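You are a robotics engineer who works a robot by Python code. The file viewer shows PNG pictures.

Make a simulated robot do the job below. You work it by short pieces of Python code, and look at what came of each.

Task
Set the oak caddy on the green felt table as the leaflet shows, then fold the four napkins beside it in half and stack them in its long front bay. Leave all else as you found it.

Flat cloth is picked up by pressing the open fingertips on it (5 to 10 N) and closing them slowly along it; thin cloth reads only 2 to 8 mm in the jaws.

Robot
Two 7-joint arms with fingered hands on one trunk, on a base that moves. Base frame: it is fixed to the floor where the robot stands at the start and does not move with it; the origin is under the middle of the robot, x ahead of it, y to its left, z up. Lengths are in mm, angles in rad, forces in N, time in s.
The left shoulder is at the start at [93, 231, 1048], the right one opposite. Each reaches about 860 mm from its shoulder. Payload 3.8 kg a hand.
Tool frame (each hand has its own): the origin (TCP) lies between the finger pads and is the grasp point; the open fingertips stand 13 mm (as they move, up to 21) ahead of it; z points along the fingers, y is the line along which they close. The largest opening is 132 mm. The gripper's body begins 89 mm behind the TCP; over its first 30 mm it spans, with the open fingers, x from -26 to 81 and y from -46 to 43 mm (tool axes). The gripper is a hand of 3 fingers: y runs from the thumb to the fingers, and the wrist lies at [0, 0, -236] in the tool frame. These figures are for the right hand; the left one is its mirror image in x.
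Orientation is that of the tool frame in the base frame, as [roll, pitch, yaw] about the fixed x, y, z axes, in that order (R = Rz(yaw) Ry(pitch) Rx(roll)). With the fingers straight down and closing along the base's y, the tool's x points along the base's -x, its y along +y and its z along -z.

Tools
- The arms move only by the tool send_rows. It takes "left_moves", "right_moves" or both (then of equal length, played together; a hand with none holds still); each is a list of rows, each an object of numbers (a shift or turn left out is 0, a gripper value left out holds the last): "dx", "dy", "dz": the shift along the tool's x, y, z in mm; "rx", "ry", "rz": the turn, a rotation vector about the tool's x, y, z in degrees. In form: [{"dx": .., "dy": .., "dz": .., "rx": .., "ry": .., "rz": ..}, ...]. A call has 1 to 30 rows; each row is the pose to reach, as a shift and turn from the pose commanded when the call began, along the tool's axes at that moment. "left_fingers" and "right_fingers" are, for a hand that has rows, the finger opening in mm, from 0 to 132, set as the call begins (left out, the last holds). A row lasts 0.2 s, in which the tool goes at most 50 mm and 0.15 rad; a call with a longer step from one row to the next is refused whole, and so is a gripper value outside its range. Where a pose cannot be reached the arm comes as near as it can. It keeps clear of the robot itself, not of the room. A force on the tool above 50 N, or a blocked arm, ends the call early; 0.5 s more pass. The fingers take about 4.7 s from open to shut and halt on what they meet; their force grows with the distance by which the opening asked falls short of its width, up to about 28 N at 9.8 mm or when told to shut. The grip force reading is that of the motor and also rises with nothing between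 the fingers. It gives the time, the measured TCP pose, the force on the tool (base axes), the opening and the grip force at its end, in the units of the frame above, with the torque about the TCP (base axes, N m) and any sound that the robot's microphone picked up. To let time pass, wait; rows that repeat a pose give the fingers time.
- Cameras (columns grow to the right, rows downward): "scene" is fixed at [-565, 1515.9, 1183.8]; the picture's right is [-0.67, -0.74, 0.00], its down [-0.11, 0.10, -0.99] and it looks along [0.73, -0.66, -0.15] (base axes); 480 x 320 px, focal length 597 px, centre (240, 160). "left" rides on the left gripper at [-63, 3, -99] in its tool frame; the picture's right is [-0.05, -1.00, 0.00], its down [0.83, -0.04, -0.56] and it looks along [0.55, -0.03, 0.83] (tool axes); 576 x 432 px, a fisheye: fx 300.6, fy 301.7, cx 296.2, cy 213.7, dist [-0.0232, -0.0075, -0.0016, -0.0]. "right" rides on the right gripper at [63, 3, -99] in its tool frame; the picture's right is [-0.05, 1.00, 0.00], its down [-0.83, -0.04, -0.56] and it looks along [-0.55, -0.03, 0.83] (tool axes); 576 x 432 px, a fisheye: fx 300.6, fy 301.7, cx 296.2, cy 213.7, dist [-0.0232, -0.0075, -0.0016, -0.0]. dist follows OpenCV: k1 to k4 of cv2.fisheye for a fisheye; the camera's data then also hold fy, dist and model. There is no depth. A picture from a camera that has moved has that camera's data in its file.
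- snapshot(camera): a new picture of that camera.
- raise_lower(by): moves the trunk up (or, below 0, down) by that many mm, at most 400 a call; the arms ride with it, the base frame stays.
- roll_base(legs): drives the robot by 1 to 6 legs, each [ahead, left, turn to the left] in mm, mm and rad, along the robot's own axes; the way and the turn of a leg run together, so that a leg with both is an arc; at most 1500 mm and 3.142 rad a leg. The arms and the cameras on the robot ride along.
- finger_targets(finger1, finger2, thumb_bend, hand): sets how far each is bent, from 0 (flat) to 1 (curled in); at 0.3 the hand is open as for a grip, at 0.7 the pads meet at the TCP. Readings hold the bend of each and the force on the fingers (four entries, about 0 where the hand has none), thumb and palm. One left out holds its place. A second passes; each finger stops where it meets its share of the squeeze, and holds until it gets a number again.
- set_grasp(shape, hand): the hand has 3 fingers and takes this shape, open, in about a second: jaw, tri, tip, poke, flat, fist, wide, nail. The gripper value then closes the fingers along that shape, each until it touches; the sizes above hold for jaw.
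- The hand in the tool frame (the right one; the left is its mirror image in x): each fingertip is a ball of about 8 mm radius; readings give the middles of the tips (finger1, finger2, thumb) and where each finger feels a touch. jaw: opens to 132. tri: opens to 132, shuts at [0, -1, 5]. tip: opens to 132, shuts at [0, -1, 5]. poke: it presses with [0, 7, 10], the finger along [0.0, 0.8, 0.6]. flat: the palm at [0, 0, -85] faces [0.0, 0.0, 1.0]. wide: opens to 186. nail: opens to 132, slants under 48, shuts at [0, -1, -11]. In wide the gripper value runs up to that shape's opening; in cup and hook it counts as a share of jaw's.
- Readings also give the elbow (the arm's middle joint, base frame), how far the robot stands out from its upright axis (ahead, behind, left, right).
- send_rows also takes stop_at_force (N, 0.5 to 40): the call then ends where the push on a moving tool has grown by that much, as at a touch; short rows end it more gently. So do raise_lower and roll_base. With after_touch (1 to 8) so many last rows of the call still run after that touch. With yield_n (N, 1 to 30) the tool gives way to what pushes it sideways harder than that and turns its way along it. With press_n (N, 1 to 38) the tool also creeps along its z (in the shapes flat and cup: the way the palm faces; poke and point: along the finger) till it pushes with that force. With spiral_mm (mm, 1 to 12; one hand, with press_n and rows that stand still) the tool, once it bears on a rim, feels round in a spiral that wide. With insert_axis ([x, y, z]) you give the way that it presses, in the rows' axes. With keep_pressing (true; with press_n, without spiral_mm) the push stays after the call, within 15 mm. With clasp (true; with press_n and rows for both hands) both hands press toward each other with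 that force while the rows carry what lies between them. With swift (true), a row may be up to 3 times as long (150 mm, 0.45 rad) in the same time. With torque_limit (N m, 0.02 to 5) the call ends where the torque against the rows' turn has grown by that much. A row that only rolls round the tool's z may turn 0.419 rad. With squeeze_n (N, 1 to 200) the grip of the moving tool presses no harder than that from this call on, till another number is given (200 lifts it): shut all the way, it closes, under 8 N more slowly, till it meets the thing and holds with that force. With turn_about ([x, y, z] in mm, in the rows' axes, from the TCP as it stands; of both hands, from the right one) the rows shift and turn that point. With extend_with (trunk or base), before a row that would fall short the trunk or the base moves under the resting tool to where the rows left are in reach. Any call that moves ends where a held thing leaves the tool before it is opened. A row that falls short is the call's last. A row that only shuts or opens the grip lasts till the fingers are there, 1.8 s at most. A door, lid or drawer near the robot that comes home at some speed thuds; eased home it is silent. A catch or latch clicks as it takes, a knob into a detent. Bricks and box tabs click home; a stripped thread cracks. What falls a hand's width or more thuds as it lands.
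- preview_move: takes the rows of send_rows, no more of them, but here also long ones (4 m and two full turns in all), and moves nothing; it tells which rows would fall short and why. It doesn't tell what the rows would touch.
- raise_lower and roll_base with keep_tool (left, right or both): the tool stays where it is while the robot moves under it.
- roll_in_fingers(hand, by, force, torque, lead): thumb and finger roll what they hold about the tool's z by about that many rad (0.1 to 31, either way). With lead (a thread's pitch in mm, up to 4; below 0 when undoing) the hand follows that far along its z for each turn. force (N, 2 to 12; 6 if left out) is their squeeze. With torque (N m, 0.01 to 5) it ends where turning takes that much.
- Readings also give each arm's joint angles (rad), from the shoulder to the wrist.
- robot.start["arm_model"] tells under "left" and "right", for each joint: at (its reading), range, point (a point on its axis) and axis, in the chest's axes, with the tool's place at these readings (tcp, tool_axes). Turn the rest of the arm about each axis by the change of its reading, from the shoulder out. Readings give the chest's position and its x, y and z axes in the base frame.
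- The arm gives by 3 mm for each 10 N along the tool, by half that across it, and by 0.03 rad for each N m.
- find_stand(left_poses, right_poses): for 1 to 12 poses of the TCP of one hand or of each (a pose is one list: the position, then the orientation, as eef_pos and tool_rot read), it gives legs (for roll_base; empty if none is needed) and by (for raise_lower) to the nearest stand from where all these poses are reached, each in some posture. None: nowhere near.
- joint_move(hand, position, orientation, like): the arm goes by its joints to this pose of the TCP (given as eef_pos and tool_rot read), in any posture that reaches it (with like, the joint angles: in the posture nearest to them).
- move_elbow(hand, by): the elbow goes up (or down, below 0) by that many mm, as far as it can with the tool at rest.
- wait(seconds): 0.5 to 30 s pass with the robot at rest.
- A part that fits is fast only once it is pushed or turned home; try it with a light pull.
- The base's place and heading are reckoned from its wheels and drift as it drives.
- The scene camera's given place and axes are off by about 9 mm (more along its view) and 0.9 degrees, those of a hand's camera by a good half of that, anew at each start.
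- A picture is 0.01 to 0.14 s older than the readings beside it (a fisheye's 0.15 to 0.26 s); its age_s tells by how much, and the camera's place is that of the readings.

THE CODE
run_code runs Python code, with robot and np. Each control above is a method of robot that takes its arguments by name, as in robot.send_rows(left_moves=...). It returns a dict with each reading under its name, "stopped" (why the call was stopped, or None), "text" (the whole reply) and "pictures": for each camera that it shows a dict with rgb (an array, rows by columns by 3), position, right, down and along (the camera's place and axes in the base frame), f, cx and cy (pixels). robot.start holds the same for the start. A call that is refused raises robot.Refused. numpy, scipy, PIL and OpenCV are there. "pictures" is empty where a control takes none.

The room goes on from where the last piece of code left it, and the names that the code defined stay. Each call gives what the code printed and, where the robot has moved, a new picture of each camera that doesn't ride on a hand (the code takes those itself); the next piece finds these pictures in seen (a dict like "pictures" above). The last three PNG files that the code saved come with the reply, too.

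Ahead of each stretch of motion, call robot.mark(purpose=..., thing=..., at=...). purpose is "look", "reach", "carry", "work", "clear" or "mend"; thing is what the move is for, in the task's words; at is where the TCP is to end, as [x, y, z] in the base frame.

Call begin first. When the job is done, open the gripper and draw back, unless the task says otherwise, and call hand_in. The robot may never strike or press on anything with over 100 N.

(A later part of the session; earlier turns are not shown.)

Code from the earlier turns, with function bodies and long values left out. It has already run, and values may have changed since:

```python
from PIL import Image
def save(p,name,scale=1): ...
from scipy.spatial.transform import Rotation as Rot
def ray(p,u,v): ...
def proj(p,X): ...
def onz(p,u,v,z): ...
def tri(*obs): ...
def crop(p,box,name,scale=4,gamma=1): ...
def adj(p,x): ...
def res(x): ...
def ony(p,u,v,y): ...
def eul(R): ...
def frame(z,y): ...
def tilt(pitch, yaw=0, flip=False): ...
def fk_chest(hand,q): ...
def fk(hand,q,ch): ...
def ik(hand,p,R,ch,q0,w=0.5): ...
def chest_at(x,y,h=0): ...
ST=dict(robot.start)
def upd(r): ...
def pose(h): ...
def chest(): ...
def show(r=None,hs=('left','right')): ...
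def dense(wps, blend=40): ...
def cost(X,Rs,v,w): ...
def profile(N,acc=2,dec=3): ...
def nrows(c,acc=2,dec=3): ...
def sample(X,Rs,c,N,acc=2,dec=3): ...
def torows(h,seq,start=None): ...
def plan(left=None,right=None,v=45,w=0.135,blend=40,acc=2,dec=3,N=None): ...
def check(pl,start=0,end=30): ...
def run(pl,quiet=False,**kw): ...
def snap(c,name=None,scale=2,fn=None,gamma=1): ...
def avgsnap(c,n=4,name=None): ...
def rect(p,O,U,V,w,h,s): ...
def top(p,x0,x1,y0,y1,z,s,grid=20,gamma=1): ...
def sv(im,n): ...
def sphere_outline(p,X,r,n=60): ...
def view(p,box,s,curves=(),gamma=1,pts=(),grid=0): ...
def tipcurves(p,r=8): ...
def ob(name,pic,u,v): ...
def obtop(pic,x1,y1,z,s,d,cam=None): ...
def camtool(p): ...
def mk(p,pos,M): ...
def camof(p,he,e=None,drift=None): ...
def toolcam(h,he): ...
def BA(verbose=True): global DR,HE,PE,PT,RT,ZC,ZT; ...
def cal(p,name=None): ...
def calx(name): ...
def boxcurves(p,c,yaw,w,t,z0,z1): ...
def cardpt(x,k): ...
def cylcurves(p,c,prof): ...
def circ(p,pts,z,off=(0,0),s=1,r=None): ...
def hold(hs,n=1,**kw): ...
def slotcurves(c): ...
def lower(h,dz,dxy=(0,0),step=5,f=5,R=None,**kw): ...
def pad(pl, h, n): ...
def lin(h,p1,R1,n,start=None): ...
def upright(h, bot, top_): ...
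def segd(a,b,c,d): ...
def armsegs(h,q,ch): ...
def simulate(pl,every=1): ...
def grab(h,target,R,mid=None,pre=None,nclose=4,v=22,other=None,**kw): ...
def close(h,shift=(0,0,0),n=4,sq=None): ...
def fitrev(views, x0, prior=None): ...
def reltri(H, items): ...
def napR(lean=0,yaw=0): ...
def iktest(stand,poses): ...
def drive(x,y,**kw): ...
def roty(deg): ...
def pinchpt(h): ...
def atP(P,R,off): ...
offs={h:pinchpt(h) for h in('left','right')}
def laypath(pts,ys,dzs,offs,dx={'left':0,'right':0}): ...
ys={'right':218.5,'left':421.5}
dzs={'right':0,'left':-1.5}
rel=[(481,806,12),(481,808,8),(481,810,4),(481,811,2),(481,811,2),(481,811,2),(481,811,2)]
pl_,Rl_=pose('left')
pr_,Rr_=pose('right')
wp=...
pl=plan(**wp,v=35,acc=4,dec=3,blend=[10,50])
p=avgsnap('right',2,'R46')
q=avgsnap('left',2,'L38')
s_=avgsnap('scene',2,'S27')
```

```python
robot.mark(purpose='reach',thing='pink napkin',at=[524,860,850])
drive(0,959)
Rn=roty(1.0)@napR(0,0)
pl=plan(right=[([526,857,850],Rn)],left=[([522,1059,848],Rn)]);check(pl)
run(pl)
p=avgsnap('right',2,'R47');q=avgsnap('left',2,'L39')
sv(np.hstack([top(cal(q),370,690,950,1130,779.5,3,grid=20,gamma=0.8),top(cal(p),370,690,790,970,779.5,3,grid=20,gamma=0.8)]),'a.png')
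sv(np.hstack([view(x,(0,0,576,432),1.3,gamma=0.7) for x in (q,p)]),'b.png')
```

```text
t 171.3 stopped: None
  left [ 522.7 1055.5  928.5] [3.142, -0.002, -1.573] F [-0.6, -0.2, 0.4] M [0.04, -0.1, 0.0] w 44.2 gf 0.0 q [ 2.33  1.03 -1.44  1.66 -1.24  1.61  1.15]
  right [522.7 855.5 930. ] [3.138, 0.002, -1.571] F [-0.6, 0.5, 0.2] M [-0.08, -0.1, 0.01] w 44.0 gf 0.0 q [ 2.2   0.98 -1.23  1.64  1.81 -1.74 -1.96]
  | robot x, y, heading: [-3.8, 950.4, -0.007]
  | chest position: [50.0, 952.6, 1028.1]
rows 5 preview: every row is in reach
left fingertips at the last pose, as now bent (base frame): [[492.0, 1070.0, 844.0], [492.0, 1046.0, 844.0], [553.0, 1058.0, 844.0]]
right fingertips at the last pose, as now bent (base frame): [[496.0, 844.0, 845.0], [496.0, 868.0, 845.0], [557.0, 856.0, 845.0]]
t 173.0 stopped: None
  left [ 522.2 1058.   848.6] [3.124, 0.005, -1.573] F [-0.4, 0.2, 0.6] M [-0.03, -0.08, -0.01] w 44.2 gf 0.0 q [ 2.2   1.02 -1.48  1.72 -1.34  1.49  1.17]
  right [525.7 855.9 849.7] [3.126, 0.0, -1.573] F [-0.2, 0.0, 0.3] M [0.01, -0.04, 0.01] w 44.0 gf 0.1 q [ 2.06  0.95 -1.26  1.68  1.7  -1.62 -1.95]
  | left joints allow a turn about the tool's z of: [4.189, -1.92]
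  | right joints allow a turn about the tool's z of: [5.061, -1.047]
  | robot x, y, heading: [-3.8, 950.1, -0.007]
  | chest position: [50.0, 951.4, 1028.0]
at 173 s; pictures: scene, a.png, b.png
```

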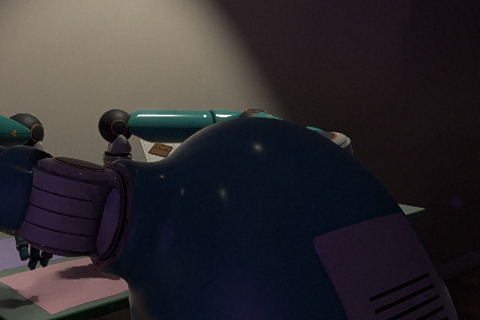

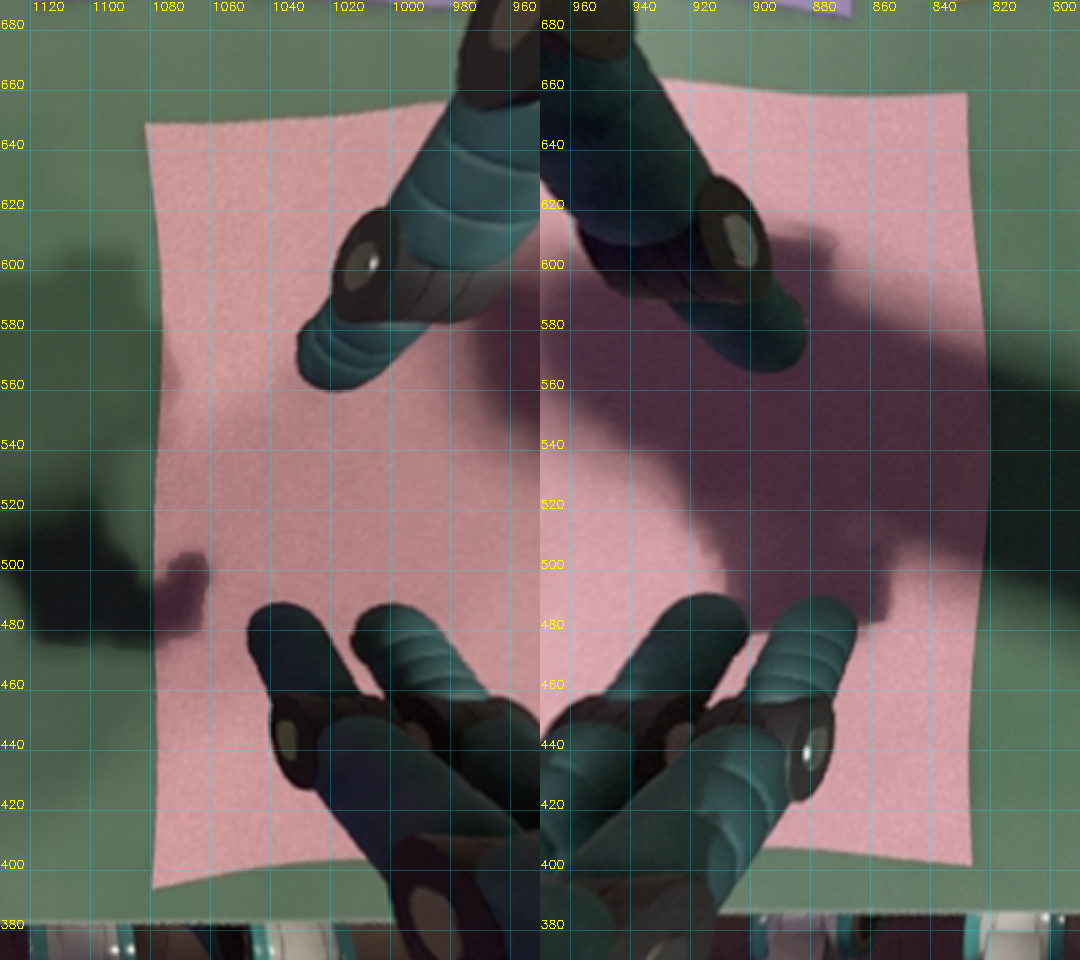

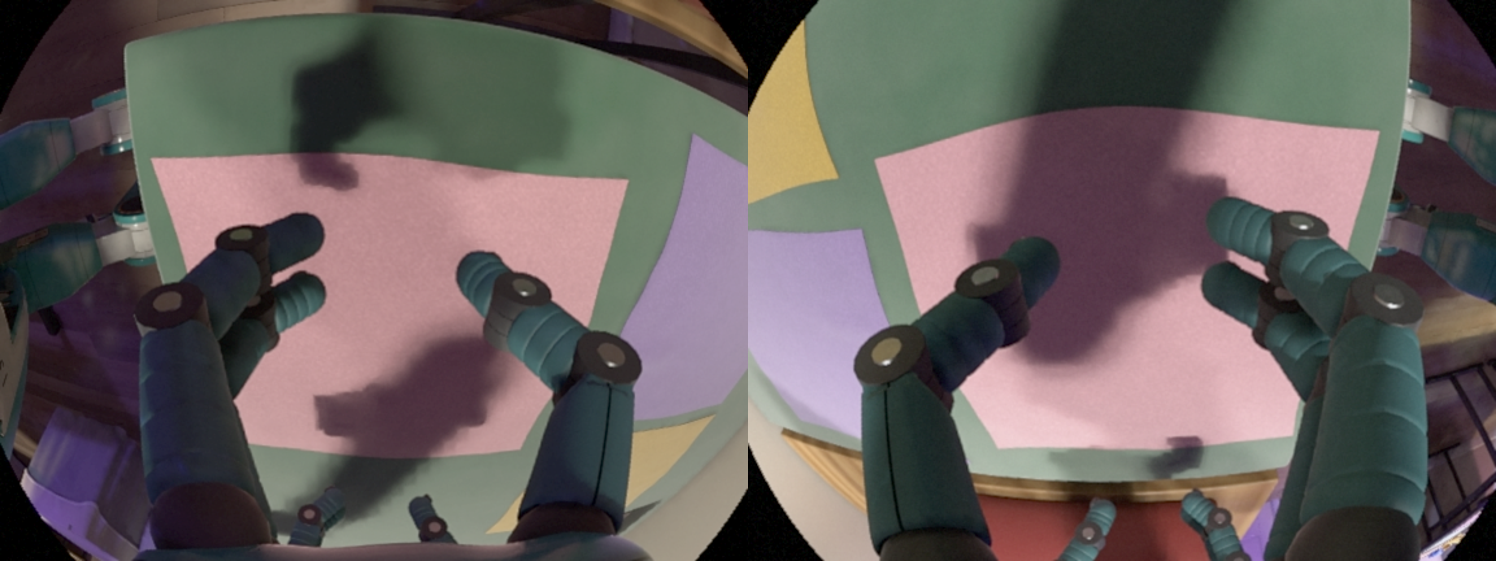

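```python
def pinch(pR,pL,yaw,name,zR=796.5,zL=794.5):
    Rn=roty(1.2)@napR(0,yaw)
    robot.mark(purpose='reach',thing=name+', both ends of its midline',at=[pR[0],pR[1],794])
    run(plan(right=[([pR[0],pR[1],zR],Rn)],left=[([pL[0],pL[1],zL],Rn)],v=20))
    M0={h:np.array(ST[h+'_moment']) for h in('left','right')}
    robot.mark(purpose='work',thing=name+': pinch up its midline',at=[pR[0],pR[1],794])
    hold(['left','right'],4,press_n=7)
    print({h:np.array(ST[h+'_moment'])-M0[h] for h in M0})
def shut(ramp):
    pl={h:[(pose(h)[0],roty(a)@pose(h)[1]) for a in ramp] for h in('left','right')}
    r=run(pl,press_n=7,left_fingers=0,right_fingers=0,squeeze_n=22)
    for h in('left','right'):print(ST[h+'_fingertips'])
pinch((532,852),(523.5,1055),1.0,'pink napkin')
```

```text
t 174.6 stopped: None
  left [ 523.4 1055.1  794. ] [3.117, 0.002, -1.555] F [-0.5, -0.2, 0.2] M [0.03, -0.1, -0.01] w 44.2 gf 0.0 q [ 2.12  0.98 -1.53  1.72 -1.41  1.4   1.19]
  right [532.4 852.2 796.5] [3.119, 0.005, -1.555] F [0.1, 0.3, 0.0] M [-0.06, 0.01, 0.01] w 44.0 gf 0.1 q [ 1.98  0.94 -1.32  1.66  1.63 -1.53 -1.99]
  | left joints allow a turn about the tool's z of: [4.189, -1.745]
  | right joints allow a turn about the tool's z of: [5.061, -0.873]
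  | robot x, y, heading: [-3.8, 950.1, -0.007]
  | chest position: [49.7, 951.6, 1029.0]
t 175.9 stopped: None
  left [ 523.3 1055.   792. ] [3.124, 0.002, -1.555] F [-0.7, 1.5, 8.1] M [0.07, -0.22, 0.01] w 44.0 gf 0.2 q [ 2.12  0.98 -1.54  1.72 -1.42  1.39  1.2 ]
  right [532.5 852.4 794.5] [3.126, 0.003, -1.557] F [-0.4, -1.4, 7.3] M [-0.04, -0.25, -0.02] w 44.4 gf 0.1 q [ 1.98  0.93 -1.32  1.67  1.62 -1.53 -1.99]
  | left joints allow a turn about the tool's z of: [4.189, -1.745]
  | right joints allow a turn about the tool's z of: [5.061, -0.873]
  | robot x, y, heading: [-3.8, 950.1, -0.007]
  | chest position: [48.7, 951.6, 1029.3]
  tips [[-12.8, 30.4, 5.3], [12.2, 30.3, 5.7], [0.9, -30.6, 4.0]] [0.0, 0.1, 0.0, 0.0, 4.8, 0.1]
  tips [[11.7, 30.2, 5.1], [-11.7, 30.3, 5.7], [0.0, -31.1, 4.7]] [0.0, 0.1, 0.0, 0.0, 0.0, 0.1]
{'left': array([ 0.04, -0.12,  0.02]), 'right': array([ 0.02, -0.26, -0.03])}
at 176 s; pictures: scene
```

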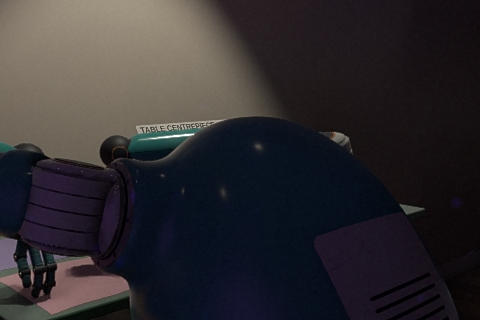

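```python
shut([-0.4,-0.4,-0.3,-0.2,0,0.2,0.4,0.7,1.0,1.2,1.2,1.2])
p=avgsnap('right',1,'R48');q=avgsnap('left',1,'L40')
sv(np.hstack([view(q,(130,80,530,432),1.9,gamma=0.6),view(p,(50,80,450,432),1.9,gamma=0.6)]),'a.png')
```

```text
t 178.8 stopped: None
  left [ 522.8 1054.1  793.5] [3.103, 0.0, -1.552] F [-2.5, 0.4, 7.9] M [0.03, 0.02, -0.01] w 0.0 gf 22.8 q [ 2.12  0.98 -1.53  1.7  -1.4   1.4   1.19]
  right [531.5 852.7 792.6] [3.102, 0.006, -1.546] F [-0.3, 0.8, 3.5] M [0.0, -0.08, 0.03] w 11.9 gf 21.9 q [ 1.97  0.93 -1.32  1.64  1.64 -1.54 -2.01]
  | left joints allow a turn about the tool's z of: [4.189, -1.745]
  | right joints allow a turn about the tool's z of: [5.061, -0.873]
  | robot x, y, heading: [-3.8, 950.1, -0.007]
  | chest position: [48.9, 951.6, 1029.2]
[[-12.0, 7.0, 5.9], [12.0, 6.2, 6.1], [0.7, -7.0, 4.1]]
[[12.3, 6.9, -0.2], [-11.5, -0.9, 3.5], [-0.5, -10.8, 0.9]]
at 179 s; pictures: scene, a.png
```

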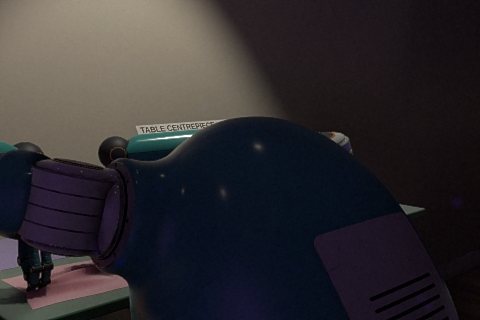

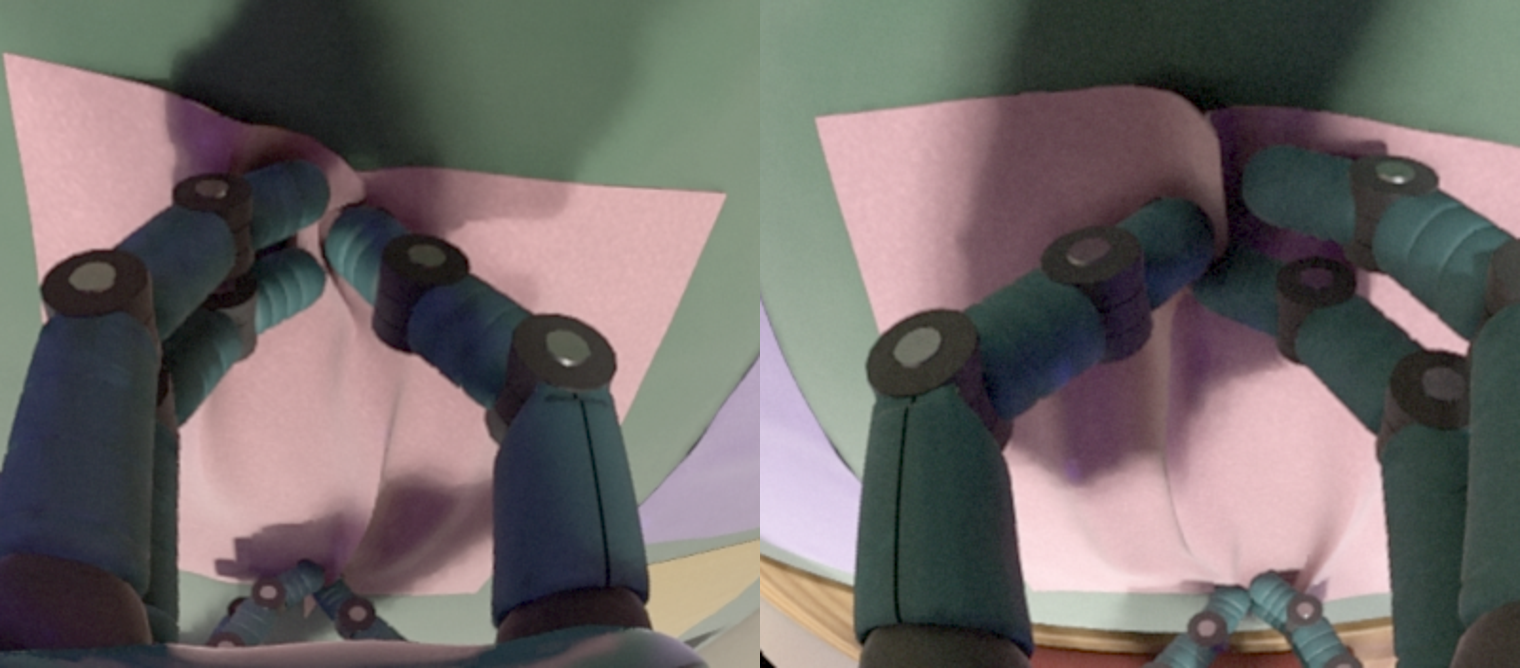

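```python
p=avgsnap('right',3,'R48');q=avgsnap('left',3,'L40')
sv(np.hstack([view(q,(230,120,380,300),5,gamma=0.55),view(p,(210,100,360,280),5,gamma=0.5)]),'a.png')
sv(np.hstack([top(cal(q),370,690,950,1130,779.5,3,grid=20,gamma=0.7),top(cal(p),370,690,790,970,779.5,3,grid=20,gamma=0.7)]),'b.png')
sv(np.hstack([view(q,(240,340,360,432),6,gamma=0.55),view(p,(250,350,370,432),6,gamma=0.55).repeat(1,0)[np.minimum(np.arange(552),491)]]),'c.png')
```

```text
at 179 s; pictures: a.png, b.png, c.png
```

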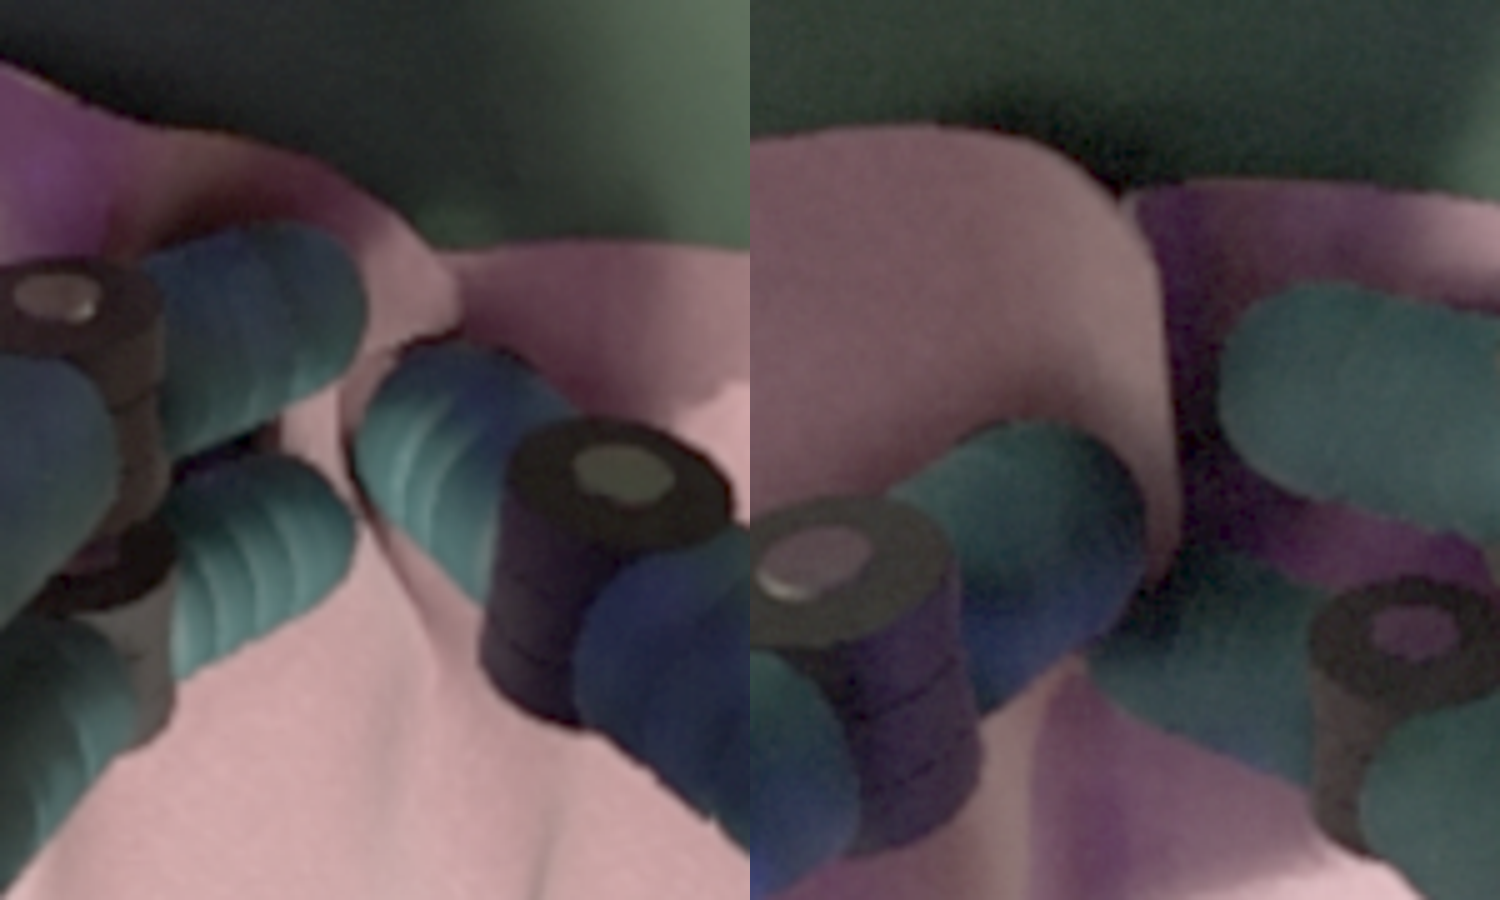

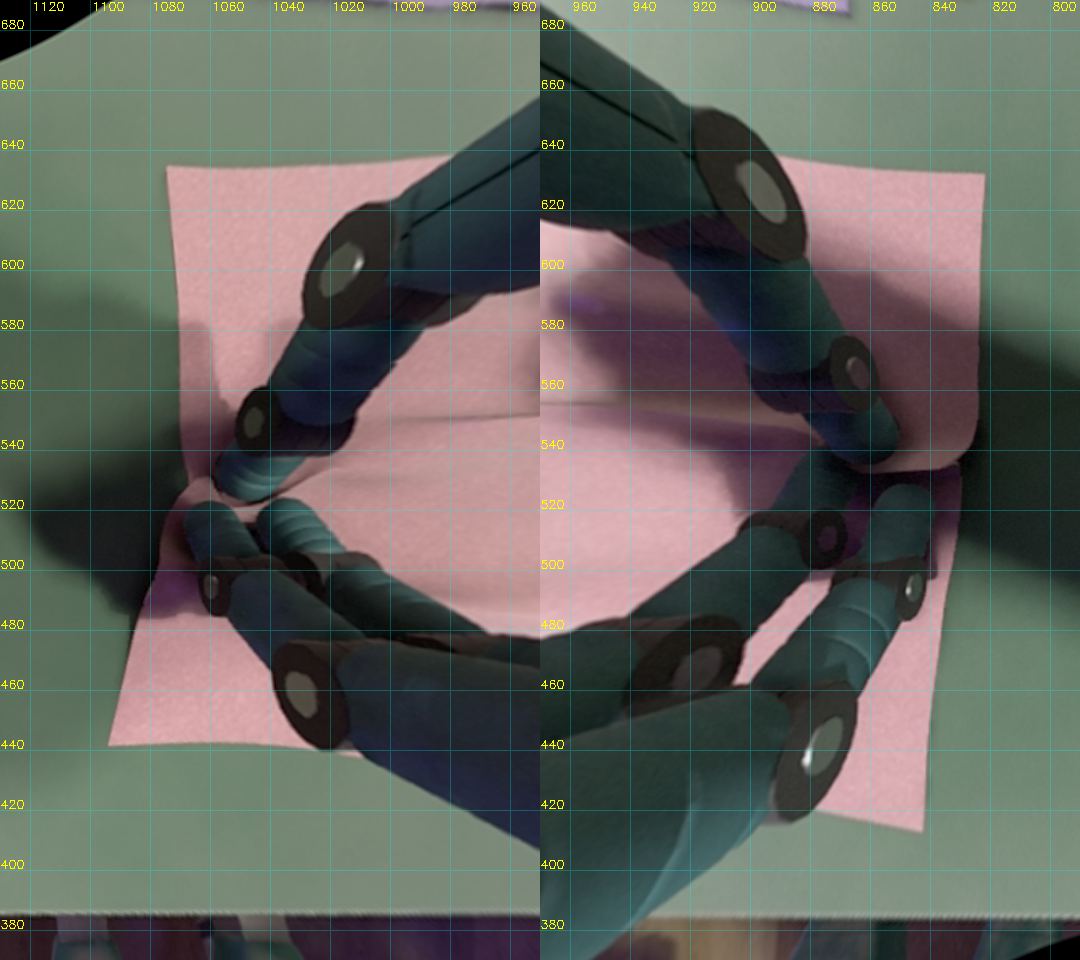

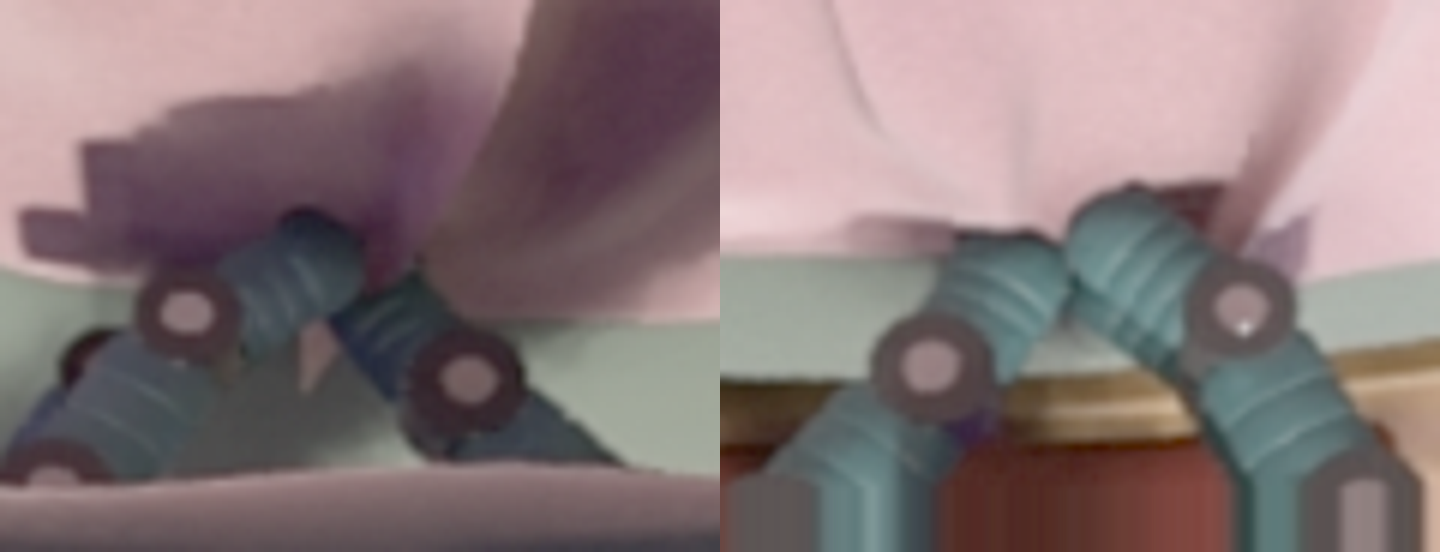

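```python
ramp=[0,-0.2,-0.4,-0.6,-0.8,-1.0,-1.2,-1.3,-1.4,-1.5,-1.5,-1.5,-1.5]
pl={h:[(pose(h)[0],roty(a)@pose(h)[1]) for a in ramp] for h in('left','right')}
robot.mark(purpose='mend',thing='pink napkin: spread the pleat and pinch again',at=[532,852,794])
r=run(pl,press_n=4,left_fingers=68,right_fingers=68)
for h in('left','right'):print(ST[h+'_fingertips'],ST[h+'_finger forces'])
p=avgsnap('right',1,'R49');q=avgsnap('left',1,'L41')
sv(np.hstack([view(x,(0,0,576,432),1.3,gamma=0.6) for x in (q,p)]),'a.png')
sv(np.hstack([top(cal(q),370,690,950,1130,779.5,3,grid=20,gamma=0.7),top(cal(p),370,690,790,970,779.5,3,grid=20,gamma=0.7)]),'b.png')
```

```text
t 184.7 stopped: None
  left [ 522.9 1054.5  792. ] [3.124, -0.003, -1.548] F [0.5, -0.8, 4.0] M [0.04, 0.0, 0.02] w 66.0 gf 0.0 q [ 2.12  0.99 -1.53  1.73 -1.42  1.38  1.21]
  right [531.4 852.  794.7] [3.129, 0.005, -1.548] F [-2.1, -0.1, 4.0] M [-0.02, -0.2, 0.0] w 67.3 gf 0.1 q [ 1.97  0.94 -1.31  1.68  1.61 -1.53 -1.99]
  | left joints allow a turn about the tool's z of: [4.189, -1.745]
  | right joints allow a turn about the tool's z of: [4.887, -0.873]
  | robot x, y, heading: [-3.8, 950.1, -0.007]
  | chest position: [49.0, 951.5, 1029.2]
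[[-11.4, 41.6, 4.4], [12.3, 41.6, 5.6], [0.4, -41.7, 4.3]] [0.0, 0.0, 0.0, 0.0, 0.1, 0.0]
[[12.3, 41.7, 5.8], [-12.0, 42.4, 4.9], [-0.6, -42.4, 3.9]] [0.1, 0.0, 0.0, 0.0, 0.0, 0.0]
at 185 s; pictures: scene, a.png, b.png
```

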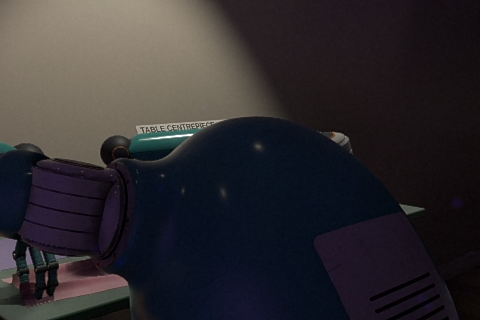

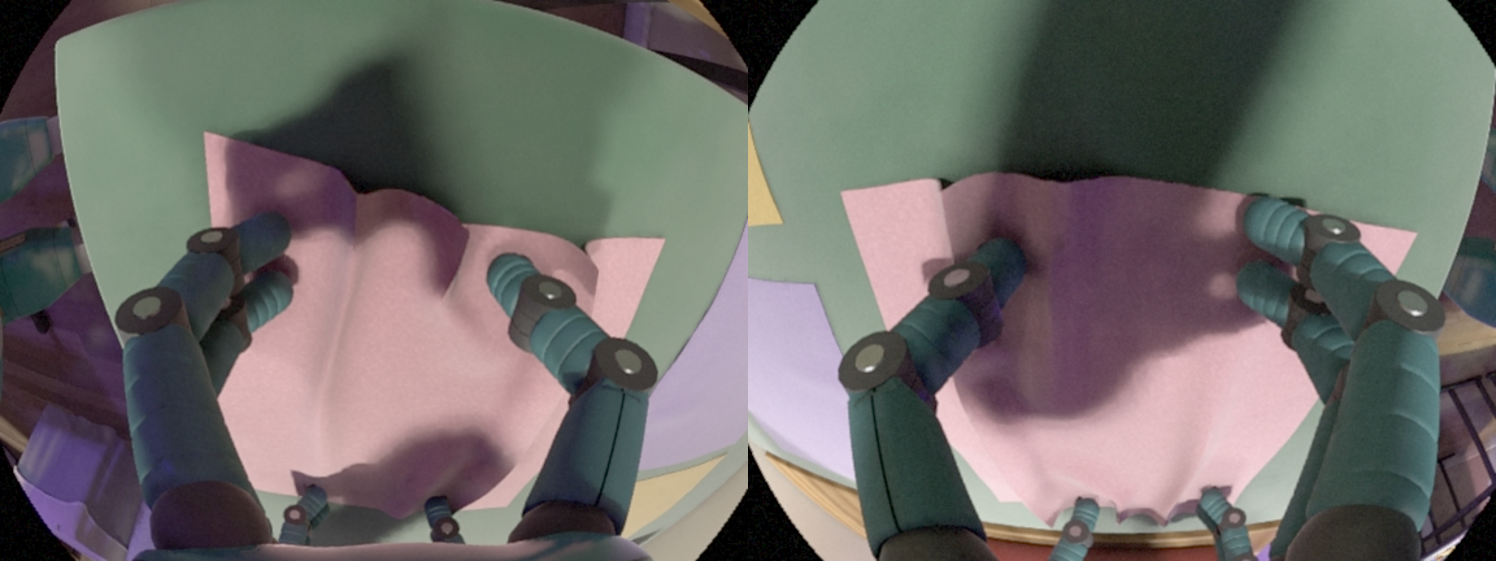

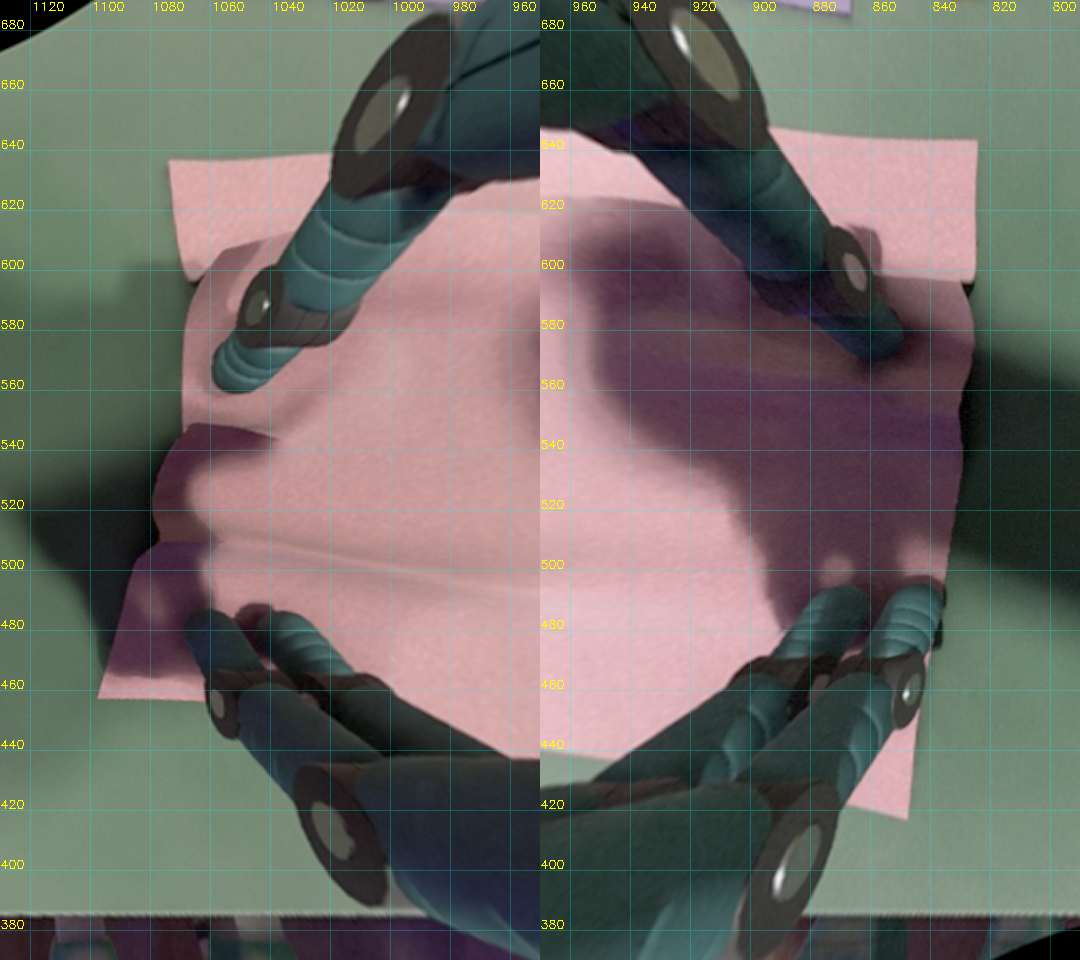

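```python
pl_,Rl_=pose('left');pr_,Rr_=pose('right')
def yawR(y,t=0): return tilt(0,y)@Rot.from_euler('x',np.radians(t)).as_matrix()
print(np.abs(yawR(90,-1.0)-roty(1.0)@napR(0)).max(),np.abs(yawR(90,1.0)-roty(1.0)@napR(0)).max())
wp={'right':[(pr_+[0,0,45],Rr_),([470,885,870],tilt(0,42)),([455,968,860],tilt(0,-7))],'left':[(pl_+[0,0,50],Rl_),([615,1035,890],tilt(0,42)),([660,955,900],tilt(0,-3))]}
pl=plan(**wp,v=30,acc=3,dec=3,blend=[20,40]);check(pl);simulate(pl,3)
robot.mark(purpose='mend',thing='pink napkin: take it by its other midline',at=[455,968,860])
r=run(pl,left_fingers=76,right_fingers=76)
p=avgsnap('right',2,'R50');q=avgsnap('left',2,'L42')
sv(np.hstack([view(x,(0,0,576,432),1.3,gamma=0.6) for x in (q,p)]),'a.png')
sv(np.hstack([top(cal(x),370,690,810,1120,779.5,2.4,grid=20,gamma=0.7) for x in (q,p)]),'b.png')
```

```text
6.123233995736766e-17 0.03490481287456702
rows 18 preview: every row is in reach
left fingertips at the last pose, as now bent (base frame): [[674.0, 996.0, 892.0], [650.0, 998.0, 893.0], [658.0, 913.0, 894.0]]
right fingertips at the last pose, as now bent (base frame): [[450.0, 1012.0, 853.0], [474.0, 1009.0, 853.0], [451.0, 926.0, 854.0]]
0 gap 203  l [ 523. 1054.  799.] e0 elb[ 389. 1316. 1084.] q[ 2.1  1.  -1.5  1.7 -1.4  1.4  1.2] r [531. 852. 802.] e0 elb[ 392.  588. 1046.] q[ 2.   0.9 -1.3  1.7  1.6 -1.5 -2. ]
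3 gap 196  l [ 534. 1052.  847.] e0 elb[ 388. 1311. 1104.] q[ 2.2  1.  -1.5  1.7 -1.3  1.5  1.1] r [522. 857. 844.] e0 elb[ 391.  589. 1068.] q[ 2.1  1.  -1.3  1.7  1.7 -1.6 -1.8]
6 gap 189  l [ 573. 1044.  868.] e0 elb[ 398. 1285. 1105.] q[ 2.2  0.9 -1.5  1.5 -1.3  1.6  0.6] r [495. 872. 857.] e0 elb[ 390.  592. 1079.] q[ 2.1  1.  -1.3  1.8  1.7 -1.6 -1.4]
9 gap 192  l [ 609. 1030.  886.] e0 elb[ 407. 1249. 1105.] q[ 2.2  0.8 -1.4  1.2 -1.4  1.6  0.1] r [475. 893. 865.] e0 elb[ 394.  605. 1089.] q[ 2.1  0.9 -1.3  1.8  1.7 -1.6 -0.9]
12 gap 172  l [635. 999. 894.] e0 elb[ 414. 1199. 1103.] q[ 2.3  0.6 -1.4  1.  -1.4  1.6 -0.4] r [463. 925. 865.] e0 elb[ 402.  632. 1094.] q[ 2.2  0.8 -1.3  1.8  1.8 -1.6 -0.4]
15 gap 120  l [655. 964. 899.] e0 elb[ 411. 1134. 1098.] q[ 2.3  0.4 -1.4  0.6 -1.4  1.7 -0.8] r [457. 959. 861.] e0 elb[ 409.  663. 1096.] q[ 2.2  0.7 -1.3  1.8  1.8 -1.6 -0. ]
17 gap 96  l [660. 955. 900.] e0 elb[ 406. 1108. 1096.] q[ 2.3  0.4 -1.4  0.5 -1.4  1.7 -1. ] r [455. 968. 860.] e0 elb[ 410.  672. 1097.] q[ 2.2  0.7 -1.4  1.8  1.8 -1.5  0.1]
t 189.2 stopped: None
  left [659.5 954.2 898.7] [3.14, -0.002, 3.086] F [-0.6, -0.1, -0.4] M [0.02, -0.11, -0.01] w 77.0 gf 0.1 q [ 2.3   0.36 -1.39  0.5  -1.42  1.7  -0.98]
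  right [456.5 968.5 858.5] [-3.138, -0.007, 3.019] F [0.1, 0.2, 0.1] M [-0.03, 0.0, 0.0] w 77.0 gf 0.1 q [ 2.2   0.71 -1.34  1.75  1.75 -1.57  0.07]
  | left joints allow a turn about the tool's z of: [1.92, -4.014]
  | right joints allow a turn about the tool's z of: [2.967, -2.967]
  | robot x, y, heading: [-3.8, 950.1, -0.007]
  | chest position: [49.7, 951.5, 1028.6]
at 189 s; pictures: scene, a.png, b.png
```

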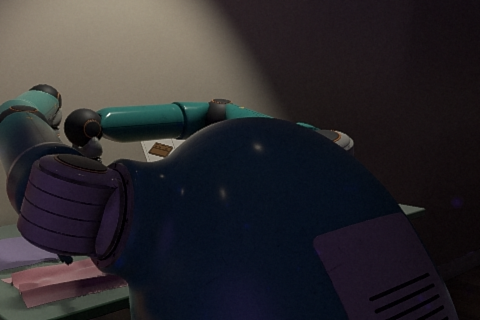

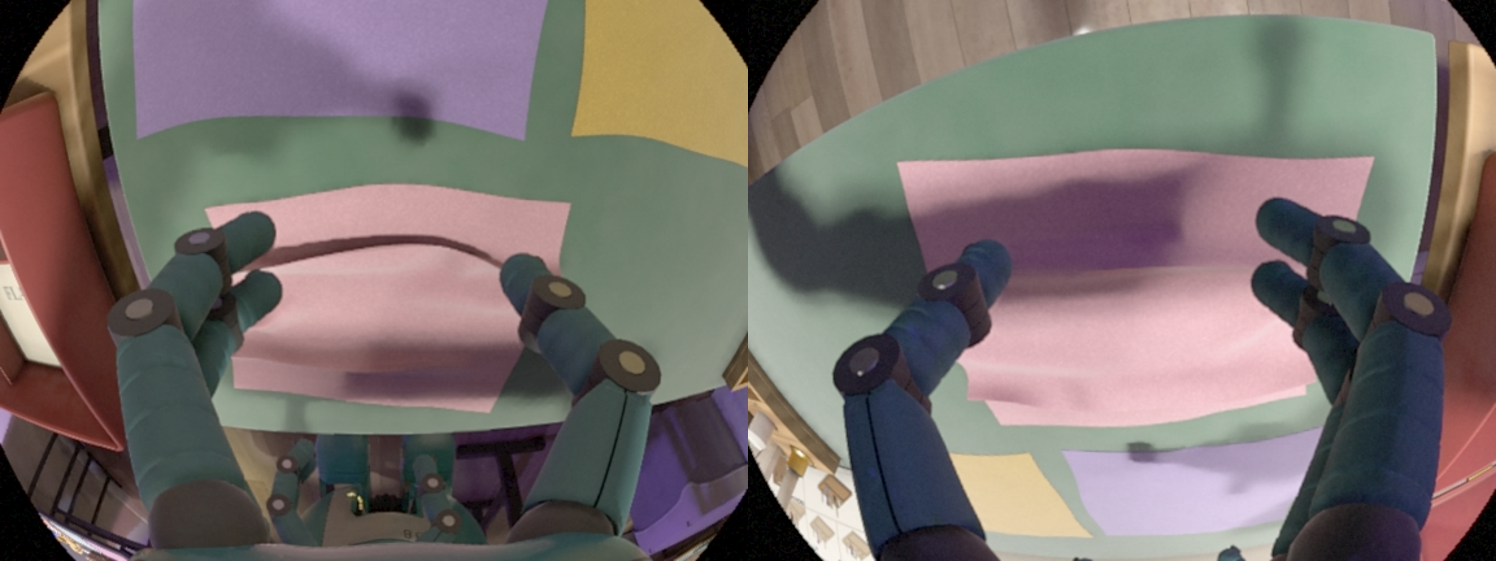

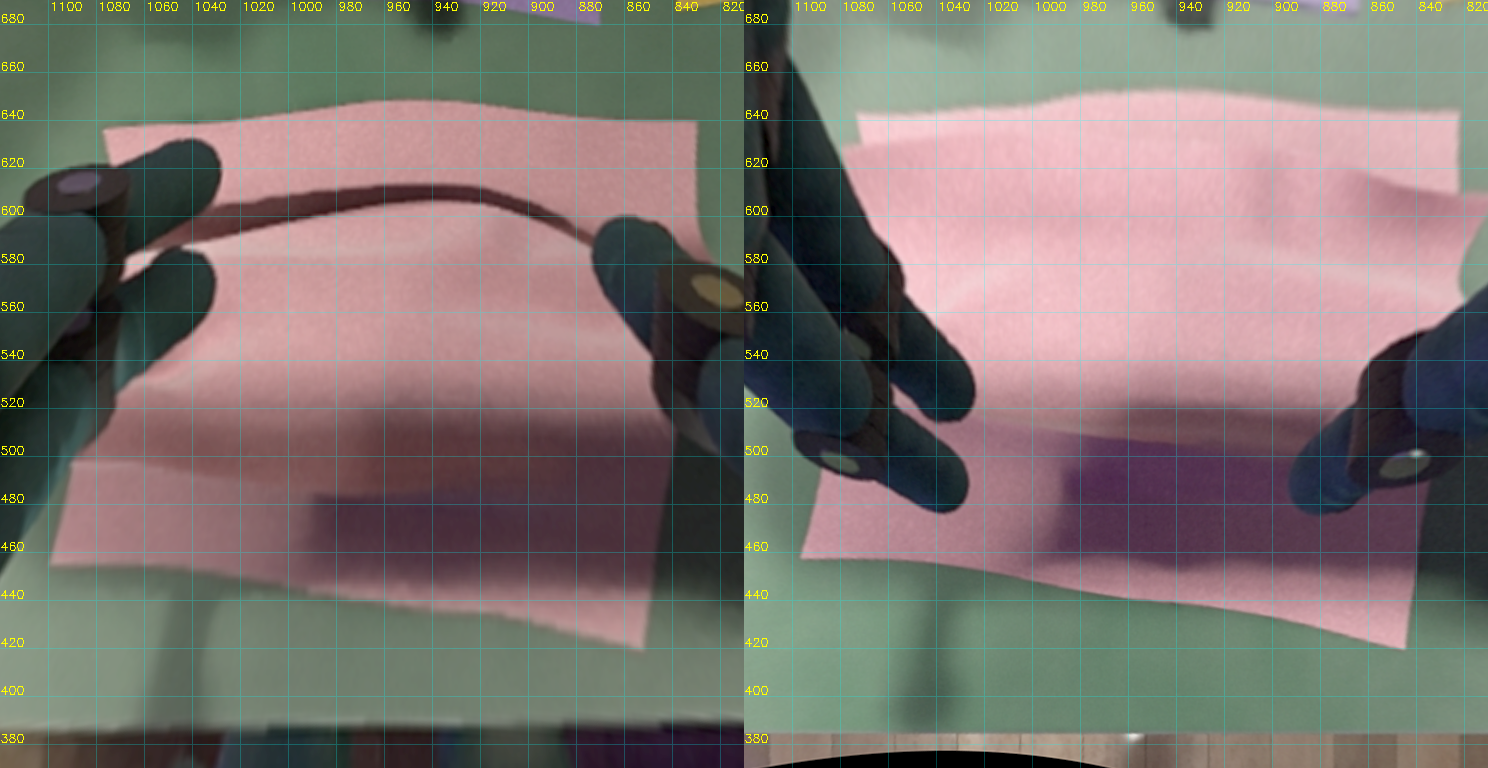

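```python
pr=avgsnap('right',4,'pk_r0');pl_=avgsnap('left',4,'pk_l0');ps=avgsnap('scene',4,'pk_s0')
sv(np.hstack([pl_['rgb'],pr['rgb']]),'a.png')
sv(top(cal(pr),390,700,790,1130,780,3,grid=20),'b.png')
sv(np.array(Image.fromarray(ps['rgb']).resize((1440,960),Image.BICUBIC)),'c.png')
```

```text
at 189 s; pictures: a.png, b.png, c.png
```

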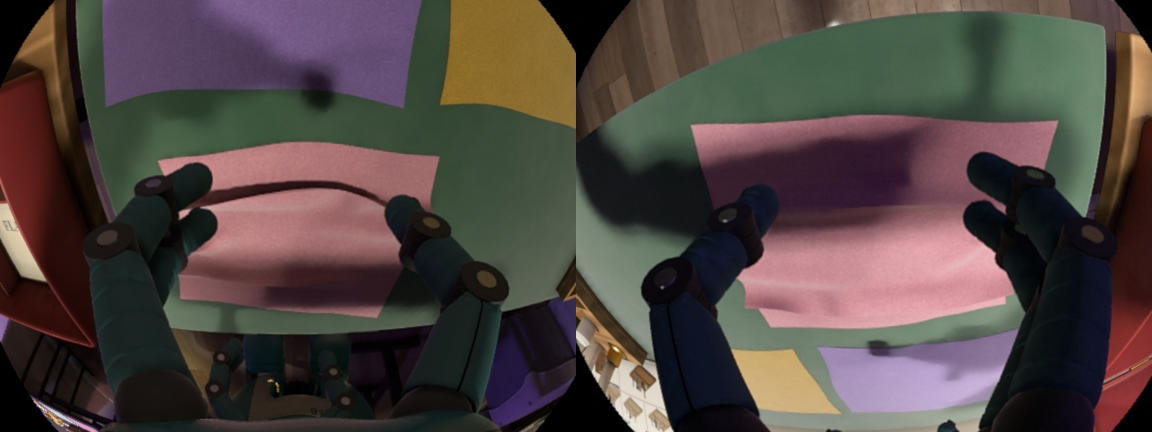

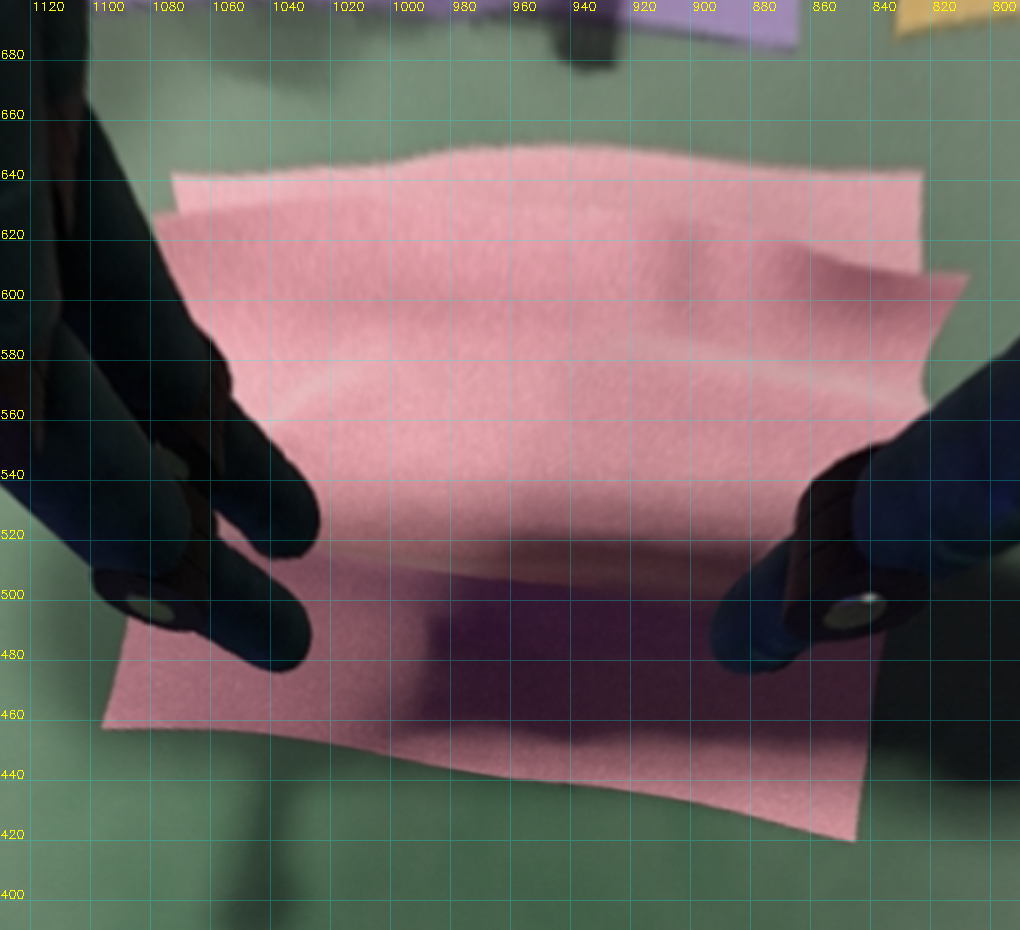

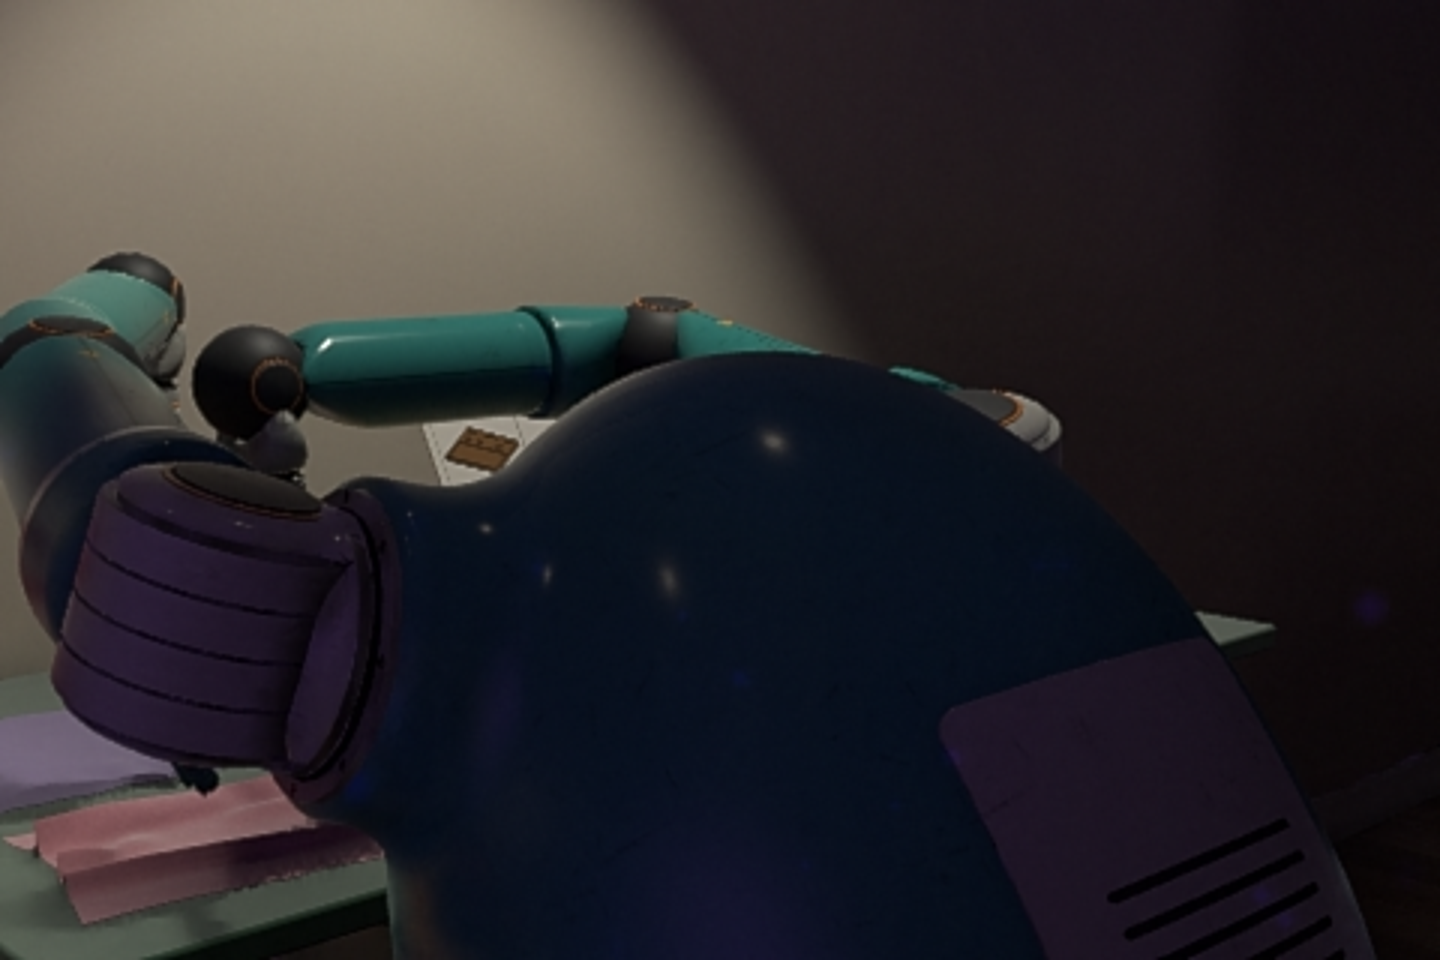

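```python
robot.mark(purpose='mend',thing='pink napkin: pinch the middle of its near edge',at=[467,968,794])
pl=plan(right=[([467,968,797.5],yawR(-8,-1.0))],v=20)
simulate(pl,3)
run(pl)
M0=np.array(ST['right_moment']);F0=np.array(ST['right_wrist_force'])
hold(['right'],4,press_n=6.5)
print(np.array(ST['right_moment'])-M0, np.array(ST['right_wrist_force'])-F0,ST['right_touch'])
p=avgsnap('right',3,'pk_r1')
sv(p['rgb'],'a.png')
sv(top(cal(p),400,600,860,1080,780,4,grid=20,gamma=0.7),'b.png')
```

```text
0 gap 95  r [458. 968. 853.] e0 elb[ 412.  673. 1089.] q[ 2.2  0.7 -1.3  1.7  1.7 -1.6  0.1]
3 gap 113  r [465. 968. 811.] e0 elb[ 415.  671. 1065.] q[ 2.1  0.7 -1.4  1.7  1.7 -1.5  0.1]
5 gap 121  r [467. 968. 798.] e0 elb[ 415.  670. 1058.] q[ 2.1  0.7 -1.4  1.7  1.6 -1.5  0.1]
t 190.7 stopped: None
  right [467.4 967.8 797.8] [3.129, 0.005, 3.001] F [-0.3, 0.3, 0.1] M [-0.05, -0.05, 0.01] w 77.0 gf 0.0 q [ 2.11  0.7  -1.41  1.74  1.64 -1.46  0.07]
  | right joints allow a turn about the tool's z of: [2.967, -2.967]
  | robot x, y, heading: [-3.8, 950.1, -0.007]
  | chest position: [49.8, 951.5, 1028.4]
t 191.8 stopped: None
  right [467.5 968.2 794.3] [3.126, 0.002, 3.0] F [-0.3, -1.4, 8.3] M [0.02, 0.0, 0.0] w 76.3 gf 0.1 q [ 2.1   0.69 -1.41  1.74  1.63 -1.46  0.07]
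  | right joints allow a turn about the tool's z of: [2.967, -2.967]
  | robot x, y, heading: [-3.8, 950.1, -0.007]
  | chest position: [49.3, 951.3, 1028.5]
  tips [[11.9, 44.8, 4.7], [-11.8, 46.0, 4.9], [0.1, -47.8, 3.2]] [0.0, 0.0, 0.0, 0.0, 1.3, 0.0]
[ 0.07  0.05 -0.01] [ 0.  -1.7  8.2] [None, None, [2.4, -53.5, 12.8]]
at 192 s; pictures: scene, a.png, b.png
```

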